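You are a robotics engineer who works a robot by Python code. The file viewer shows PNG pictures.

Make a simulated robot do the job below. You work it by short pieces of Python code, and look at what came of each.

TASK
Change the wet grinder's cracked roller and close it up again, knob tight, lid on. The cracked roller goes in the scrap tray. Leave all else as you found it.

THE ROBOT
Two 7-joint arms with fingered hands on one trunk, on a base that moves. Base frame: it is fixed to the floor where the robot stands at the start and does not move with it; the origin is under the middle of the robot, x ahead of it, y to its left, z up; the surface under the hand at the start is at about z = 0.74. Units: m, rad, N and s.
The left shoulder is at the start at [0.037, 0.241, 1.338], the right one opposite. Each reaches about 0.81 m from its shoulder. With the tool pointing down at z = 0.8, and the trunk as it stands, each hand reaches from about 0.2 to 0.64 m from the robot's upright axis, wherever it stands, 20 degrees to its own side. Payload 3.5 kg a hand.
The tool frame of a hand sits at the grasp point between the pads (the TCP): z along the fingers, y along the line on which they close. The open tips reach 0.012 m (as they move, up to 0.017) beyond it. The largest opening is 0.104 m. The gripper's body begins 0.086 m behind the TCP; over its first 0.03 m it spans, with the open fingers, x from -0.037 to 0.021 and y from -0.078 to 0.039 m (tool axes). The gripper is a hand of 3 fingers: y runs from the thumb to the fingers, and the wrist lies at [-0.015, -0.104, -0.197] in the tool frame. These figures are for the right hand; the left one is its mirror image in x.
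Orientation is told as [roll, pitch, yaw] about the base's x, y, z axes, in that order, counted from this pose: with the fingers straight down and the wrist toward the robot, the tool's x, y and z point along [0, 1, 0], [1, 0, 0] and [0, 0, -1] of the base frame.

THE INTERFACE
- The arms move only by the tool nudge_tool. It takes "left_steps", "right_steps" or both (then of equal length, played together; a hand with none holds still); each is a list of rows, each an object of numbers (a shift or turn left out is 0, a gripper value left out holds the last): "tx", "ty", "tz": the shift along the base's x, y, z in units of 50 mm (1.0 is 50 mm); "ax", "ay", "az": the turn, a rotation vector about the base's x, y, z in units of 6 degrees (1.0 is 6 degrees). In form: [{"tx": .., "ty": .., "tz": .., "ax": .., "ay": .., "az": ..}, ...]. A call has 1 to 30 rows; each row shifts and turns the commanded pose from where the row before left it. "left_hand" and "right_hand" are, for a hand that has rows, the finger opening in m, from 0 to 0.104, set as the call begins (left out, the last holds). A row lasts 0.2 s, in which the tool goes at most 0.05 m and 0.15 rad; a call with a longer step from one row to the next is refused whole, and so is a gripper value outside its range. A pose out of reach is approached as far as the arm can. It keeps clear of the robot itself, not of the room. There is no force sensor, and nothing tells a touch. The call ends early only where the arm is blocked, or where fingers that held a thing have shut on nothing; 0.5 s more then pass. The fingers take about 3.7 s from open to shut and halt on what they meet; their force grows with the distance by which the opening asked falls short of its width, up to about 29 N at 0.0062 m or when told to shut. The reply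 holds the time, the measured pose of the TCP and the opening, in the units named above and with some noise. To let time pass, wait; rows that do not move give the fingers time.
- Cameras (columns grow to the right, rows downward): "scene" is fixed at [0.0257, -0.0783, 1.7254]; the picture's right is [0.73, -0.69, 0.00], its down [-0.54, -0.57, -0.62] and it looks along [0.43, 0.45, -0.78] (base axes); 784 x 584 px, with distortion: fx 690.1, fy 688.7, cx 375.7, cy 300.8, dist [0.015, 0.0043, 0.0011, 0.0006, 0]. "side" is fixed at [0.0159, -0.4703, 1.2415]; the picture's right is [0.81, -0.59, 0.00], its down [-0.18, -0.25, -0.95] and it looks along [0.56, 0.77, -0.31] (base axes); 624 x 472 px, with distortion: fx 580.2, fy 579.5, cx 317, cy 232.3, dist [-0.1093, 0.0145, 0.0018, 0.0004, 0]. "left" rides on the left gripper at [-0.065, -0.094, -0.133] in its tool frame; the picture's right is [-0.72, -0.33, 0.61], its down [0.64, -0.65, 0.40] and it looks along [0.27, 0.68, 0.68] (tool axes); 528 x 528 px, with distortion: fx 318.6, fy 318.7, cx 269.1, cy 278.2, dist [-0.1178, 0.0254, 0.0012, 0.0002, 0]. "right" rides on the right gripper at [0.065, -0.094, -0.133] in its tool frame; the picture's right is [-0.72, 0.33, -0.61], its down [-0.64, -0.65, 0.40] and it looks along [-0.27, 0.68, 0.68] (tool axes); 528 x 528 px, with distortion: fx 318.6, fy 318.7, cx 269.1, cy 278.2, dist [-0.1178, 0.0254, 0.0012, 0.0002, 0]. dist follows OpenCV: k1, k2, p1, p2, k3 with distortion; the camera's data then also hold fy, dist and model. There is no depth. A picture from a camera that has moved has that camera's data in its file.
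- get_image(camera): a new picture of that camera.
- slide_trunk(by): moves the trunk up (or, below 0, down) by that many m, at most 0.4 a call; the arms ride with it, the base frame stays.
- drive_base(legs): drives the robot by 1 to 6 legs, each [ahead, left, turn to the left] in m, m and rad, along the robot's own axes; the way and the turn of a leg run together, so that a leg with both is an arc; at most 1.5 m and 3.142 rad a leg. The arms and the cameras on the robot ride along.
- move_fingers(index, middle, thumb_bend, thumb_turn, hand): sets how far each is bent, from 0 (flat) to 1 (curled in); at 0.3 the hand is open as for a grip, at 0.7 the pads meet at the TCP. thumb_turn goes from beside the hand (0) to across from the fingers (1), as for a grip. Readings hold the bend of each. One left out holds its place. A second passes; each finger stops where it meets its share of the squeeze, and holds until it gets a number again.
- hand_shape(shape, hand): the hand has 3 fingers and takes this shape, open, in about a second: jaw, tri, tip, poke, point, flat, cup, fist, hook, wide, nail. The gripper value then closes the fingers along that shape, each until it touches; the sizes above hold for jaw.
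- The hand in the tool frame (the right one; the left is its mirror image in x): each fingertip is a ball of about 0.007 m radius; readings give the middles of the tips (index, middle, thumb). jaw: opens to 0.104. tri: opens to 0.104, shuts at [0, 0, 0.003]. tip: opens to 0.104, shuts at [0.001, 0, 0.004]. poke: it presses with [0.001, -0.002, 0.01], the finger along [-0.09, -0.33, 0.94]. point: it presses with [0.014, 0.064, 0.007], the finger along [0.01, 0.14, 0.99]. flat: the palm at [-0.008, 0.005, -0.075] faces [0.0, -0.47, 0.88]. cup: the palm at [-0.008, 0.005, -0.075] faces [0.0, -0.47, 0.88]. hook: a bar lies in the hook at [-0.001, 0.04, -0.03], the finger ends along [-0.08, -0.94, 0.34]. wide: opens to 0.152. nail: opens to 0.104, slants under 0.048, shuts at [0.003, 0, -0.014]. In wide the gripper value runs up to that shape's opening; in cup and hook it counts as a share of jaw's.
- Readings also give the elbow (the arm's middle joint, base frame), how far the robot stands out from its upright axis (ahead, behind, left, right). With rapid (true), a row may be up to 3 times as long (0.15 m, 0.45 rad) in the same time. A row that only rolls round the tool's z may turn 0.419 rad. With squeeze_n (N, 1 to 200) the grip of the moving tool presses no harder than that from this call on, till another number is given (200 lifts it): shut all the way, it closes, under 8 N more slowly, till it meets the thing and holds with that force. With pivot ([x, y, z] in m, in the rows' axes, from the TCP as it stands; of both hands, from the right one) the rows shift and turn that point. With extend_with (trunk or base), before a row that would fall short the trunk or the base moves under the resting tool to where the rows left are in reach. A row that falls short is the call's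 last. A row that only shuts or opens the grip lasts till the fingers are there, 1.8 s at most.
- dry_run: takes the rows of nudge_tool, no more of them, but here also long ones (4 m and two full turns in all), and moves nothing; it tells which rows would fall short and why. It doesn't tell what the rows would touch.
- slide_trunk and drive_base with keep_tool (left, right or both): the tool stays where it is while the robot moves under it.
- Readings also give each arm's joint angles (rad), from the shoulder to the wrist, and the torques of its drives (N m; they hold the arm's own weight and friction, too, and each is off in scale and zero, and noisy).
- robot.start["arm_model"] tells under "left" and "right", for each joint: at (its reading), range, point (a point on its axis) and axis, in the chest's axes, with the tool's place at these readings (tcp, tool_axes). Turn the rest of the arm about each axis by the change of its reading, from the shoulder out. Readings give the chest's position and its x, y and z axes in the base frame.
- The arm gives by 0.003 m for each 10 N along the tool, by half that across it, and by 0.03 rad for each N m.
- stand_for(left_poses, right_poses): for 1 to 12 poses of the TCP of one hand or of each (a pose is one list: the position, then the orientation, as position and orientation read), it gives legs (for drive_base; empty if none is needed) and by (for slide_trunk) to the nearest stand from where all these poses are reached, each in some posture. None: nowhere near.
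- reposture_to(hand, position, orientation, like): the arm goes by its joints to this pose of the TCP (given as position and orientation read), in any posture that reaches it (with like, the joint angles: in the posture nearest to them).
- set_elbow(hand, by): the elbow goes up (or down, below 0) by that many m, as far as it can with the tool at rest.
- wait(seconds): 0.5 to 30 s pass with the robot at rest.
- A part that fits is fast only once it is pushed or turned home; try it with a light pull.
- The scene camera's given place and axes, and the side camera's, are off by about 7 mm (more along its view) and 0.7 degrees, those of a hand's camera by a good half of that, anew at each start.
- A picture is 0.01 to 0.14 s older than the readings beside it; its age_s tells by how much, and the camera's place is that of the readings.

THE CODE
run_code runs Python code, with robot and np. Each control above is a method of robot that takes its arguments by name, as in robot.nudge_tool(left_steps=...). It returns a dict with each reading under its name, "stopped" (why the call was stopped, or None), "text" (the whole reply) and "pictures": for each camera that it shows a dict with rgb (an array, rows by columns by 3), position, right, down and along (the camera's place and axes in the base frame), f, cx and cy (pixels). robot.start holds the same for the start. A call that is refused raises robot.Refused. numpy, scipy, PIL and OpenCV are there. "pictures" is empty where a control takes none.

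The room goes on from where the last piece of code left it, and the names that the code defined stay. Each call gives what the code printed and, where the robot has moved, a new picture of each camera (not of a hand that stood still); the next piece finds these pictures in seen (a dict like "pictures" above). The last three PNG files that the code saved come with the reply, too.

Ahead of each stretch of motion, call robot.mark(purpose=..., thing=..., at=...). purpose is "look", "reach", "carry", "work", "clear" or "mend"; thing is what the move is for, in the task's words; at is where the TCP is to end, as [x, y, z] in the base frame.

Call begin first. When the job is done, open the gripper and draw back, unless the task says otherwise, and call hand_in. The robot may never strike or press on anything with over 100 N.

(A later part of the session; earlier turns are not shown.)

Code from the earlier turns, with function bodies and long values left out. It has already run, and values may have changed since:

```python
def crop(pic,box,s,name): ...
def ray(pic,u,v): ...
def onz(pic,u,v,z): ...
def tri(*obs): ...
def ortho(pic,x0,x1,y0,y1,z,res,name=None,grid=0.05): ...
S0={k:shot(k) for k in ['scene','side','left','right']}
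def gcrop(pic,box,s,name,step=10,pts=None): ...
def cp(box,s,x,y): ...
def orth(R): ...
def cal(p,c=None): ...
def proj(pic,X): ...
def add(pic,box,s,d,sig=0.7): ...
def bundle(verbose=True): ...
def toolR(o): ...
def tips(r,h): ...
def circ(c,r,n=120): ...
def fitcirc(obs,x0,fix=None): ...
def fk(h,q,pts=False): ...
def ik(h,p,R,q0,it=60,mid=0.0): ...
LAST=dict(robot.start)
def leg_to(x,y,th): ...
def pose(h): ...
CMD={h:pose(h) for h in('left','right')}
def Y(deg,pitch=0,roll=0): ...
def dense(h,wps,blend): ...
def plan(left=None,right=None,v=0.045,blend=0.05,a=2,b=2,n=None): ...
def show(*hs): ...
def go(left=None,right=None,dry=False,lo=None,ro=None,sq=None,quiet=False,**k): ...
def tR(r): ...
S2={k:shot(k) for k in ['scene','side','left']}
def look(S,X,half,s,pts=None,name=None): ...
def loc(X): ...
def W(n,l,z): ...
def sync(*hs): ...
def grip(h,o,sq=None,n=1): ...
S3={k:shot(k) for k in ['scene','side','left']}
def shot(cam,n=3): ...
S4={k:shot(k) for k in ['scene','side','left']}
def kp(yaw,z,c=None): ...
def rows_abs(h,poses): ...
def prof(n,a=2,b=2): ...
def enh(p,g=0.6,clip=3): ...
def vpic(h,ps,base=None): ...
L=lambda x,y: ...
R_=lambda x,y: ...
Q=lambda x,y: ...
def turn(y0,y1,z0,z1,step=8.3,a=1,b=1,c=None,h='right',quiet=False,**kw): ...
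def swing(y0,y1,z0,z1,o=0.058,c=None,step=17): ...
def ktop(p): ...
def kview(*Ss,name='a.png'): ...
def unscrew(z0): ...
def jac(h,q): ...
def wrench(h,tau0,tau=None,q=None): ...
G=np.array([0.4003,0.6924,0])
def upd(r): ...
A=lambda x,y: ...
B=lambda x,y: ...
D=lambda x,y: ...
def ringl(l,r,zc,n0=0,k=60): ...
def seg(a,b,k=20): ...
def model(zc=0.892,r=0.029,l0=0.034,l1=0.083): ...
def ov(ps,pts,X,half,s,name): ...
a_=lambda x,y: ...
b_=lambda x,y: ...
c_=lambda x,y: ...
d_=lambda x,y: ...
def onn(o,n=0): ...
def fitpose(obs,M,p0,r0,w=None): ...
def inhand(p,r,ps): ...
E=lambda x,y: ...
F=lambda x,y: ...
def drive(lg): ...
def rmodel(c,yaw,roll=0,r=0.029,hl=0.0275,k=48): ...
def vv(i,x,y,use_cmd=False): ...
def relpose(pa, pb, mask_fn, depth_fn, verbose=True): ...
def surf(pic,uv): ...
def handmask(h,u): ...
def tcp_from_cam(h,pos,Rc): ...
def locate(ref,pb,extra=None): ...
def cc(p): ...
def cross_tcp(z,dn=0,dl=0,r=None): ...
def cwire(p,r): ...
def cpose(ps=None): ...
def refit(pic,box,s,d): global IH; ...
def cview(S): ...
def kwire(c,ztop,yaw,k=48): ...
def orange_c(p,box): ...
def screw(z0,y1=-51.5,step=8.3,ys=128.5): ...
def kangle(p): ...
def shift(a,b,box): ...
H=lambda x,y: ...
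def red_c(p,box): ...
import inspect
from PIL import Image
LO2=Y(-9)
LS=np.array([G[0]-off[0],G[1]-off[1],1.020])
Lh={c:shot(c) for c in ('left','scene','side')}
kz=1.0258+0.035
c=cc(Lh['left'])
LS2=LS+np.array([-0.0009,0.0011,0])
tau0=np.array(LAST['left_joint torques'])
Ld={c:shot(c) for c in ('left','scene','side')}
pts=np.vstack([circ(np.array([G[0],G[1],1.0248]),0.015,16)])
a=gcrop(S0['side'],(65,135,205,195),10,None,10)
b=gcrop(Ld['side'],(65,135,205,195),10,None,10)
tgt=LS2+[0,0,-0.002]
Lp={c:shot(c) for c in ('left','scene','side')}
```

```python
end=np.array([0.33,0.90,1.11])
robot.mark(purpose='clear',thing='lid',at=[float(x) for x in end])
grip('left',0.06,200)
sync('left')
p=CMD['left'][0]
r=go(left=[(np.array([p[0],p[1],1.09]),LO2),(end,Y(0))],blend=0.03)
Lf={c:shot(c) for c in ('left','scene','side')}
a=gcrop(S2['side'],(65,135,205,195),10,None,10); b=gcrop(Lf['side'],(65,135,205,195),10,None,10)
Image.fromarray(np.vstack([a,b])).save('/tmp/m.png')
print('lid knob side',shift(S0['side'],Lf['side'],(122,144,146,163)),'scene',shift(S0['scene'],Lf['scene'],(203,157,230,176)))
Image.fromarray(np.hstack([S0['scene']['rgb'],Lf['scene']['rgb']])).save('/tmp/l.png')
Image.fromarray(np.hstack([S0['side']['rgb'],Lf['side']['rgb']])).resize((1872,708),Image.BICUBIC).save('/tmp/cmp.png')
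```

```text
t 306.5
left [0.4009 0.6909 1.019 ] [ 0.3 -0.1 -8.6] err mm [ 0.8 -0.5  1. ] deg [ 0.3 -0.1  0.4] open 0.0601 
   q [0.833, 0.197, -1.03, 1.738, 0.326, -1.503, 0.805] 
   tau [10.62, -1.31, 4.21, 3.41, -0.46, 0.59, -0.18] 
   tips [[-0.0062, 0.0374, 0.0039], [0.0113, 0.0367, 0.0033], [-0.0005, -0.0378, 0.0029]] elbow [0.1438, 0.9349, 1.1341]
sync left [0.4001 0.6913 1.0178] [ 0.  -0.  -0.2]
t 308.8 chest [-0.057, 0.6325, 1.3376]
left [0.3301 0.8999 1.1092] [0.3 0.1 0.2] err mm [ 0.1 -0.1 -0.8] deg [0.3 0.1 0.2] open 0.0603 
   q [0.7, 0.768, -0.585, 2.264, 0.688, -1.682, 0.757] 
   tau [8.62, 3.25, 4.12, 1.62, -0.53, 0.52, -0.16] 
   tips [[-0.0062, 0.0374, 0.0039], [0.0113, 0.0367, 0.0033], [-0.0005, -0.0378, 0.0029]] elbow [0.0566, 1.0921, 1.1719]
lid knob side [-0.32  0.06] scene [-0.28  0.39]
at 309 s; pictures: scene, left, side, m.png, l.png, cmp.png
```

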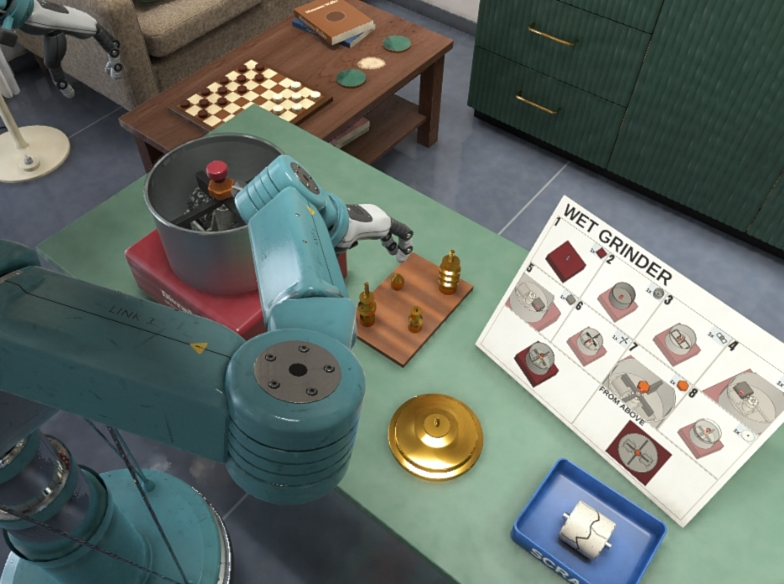

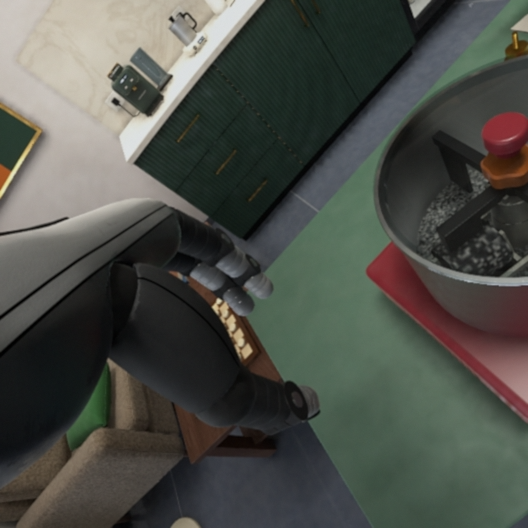

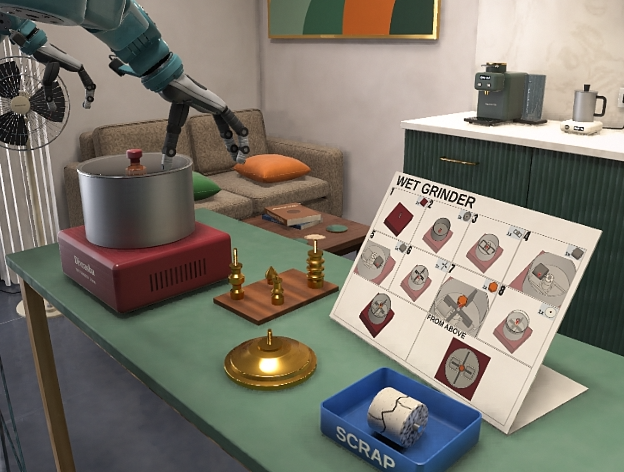

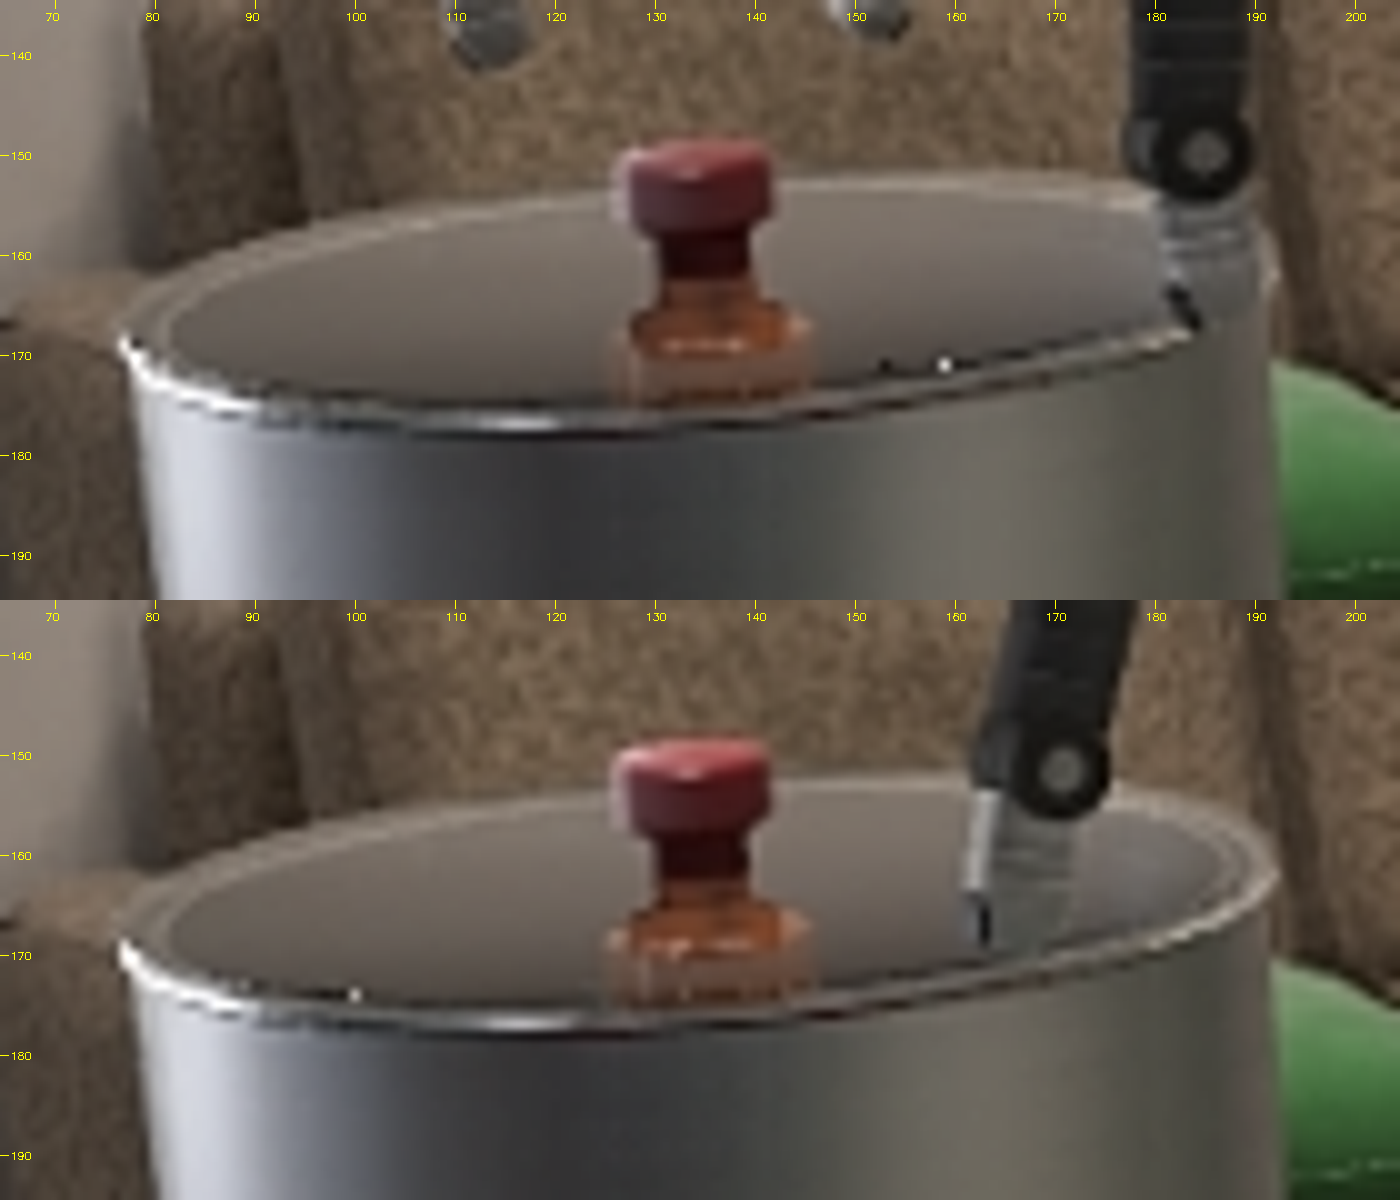

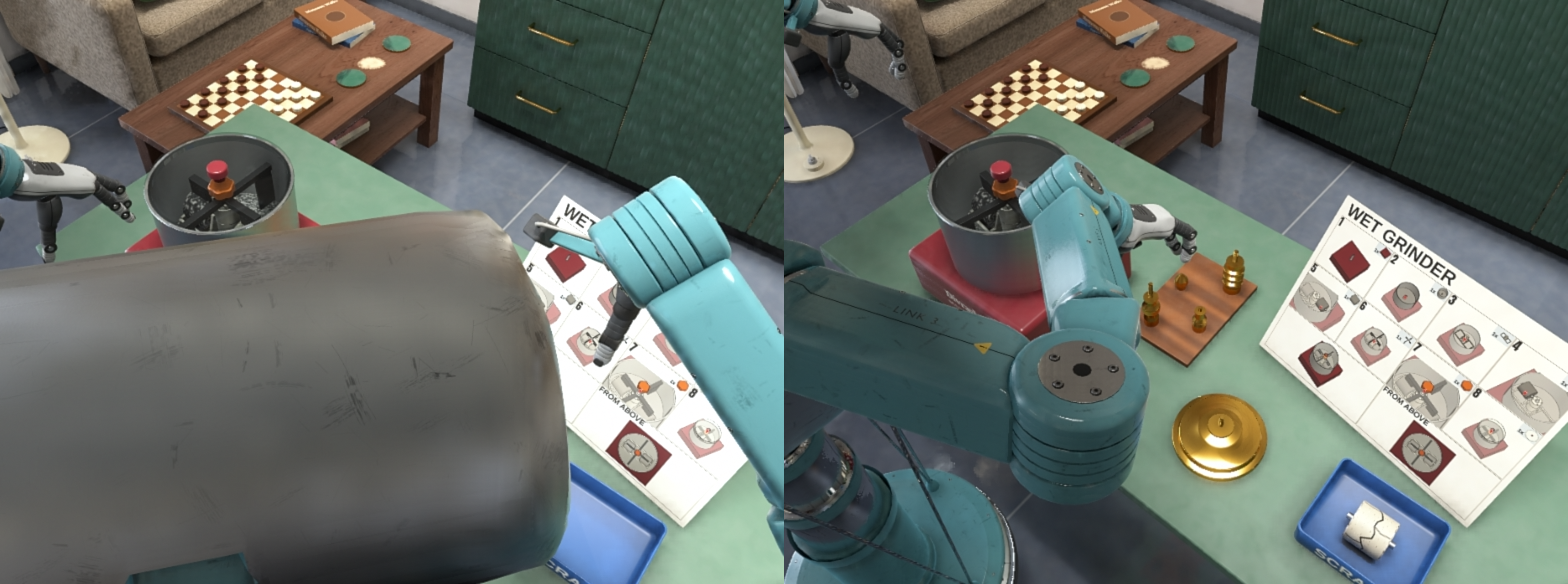

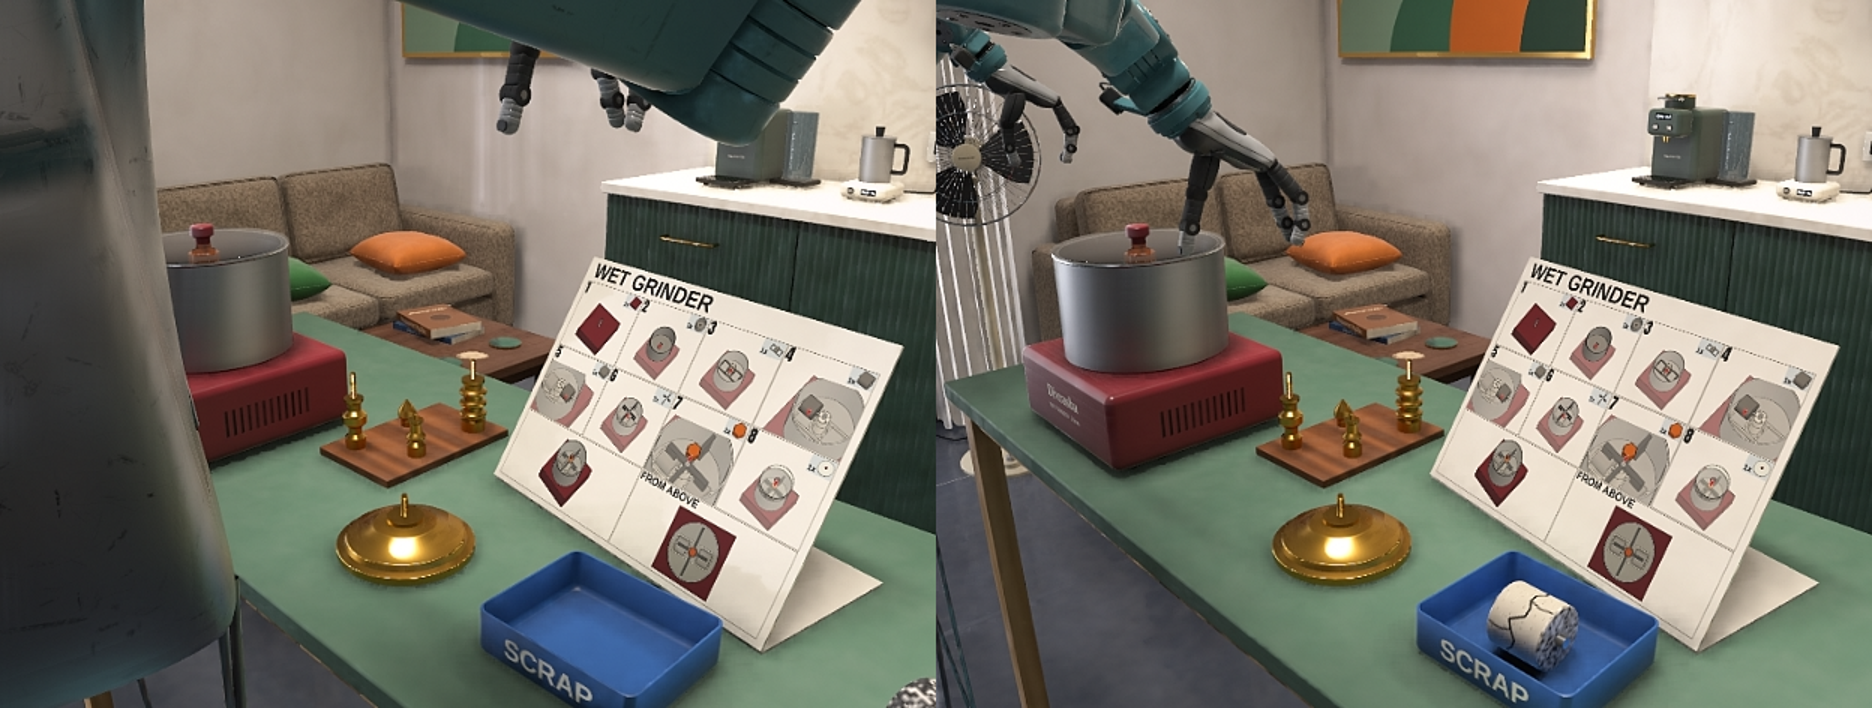

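```python
def ang(p,a,b,z):
    c=cal(p);A=onz(c,a,z);B=onz(c,b,z);d=B-A;return np.degrees(np.arctan2(d[1],d[0]))
f=lambda x,y,o=0:np.array([150+(x-o)/2.2,150+y/2.2])
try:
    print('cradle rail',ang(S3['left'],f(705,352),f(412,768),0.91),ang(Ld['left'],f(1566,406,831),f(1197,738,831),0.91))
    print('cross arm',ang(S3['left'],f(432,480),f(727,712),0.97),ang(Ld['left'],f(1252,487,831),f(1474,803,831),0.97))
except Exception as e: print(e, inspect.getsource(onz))
```

```text
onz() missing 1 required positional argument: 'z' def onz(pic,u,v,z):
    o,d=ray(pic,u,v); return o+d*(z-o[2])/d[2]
at 309 s; pictures: none, as the robot has not moved
```

```python
def ang(p,a,b,z):
    c=cal(p);A=onz(c,*a,z);B=onz(c,*b,z);d=B-A;return np.degrees(np.arctan2(d[1],d[0]))
print('cradle rail',ang(S3['left'],f(705,352),f(412,768),0.91),ang(Ld['left'],f(1566,406,831),f(1197,738,831),0.91))
print('cross arm',ang(S3['left'],f(432,480),f(727,712),0.97),ang(Ld['left'],f(1252,487,831),f(1474,803,831),0.97))
```

```text
cradle rail 98.19521749671092 89.52588147407259
cross arm -171.31141173952997 177.17517781324966
at 309 s; pictures: none, as the robot has not moved
```

Request:
hand_in()

```text
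Handed in.
```

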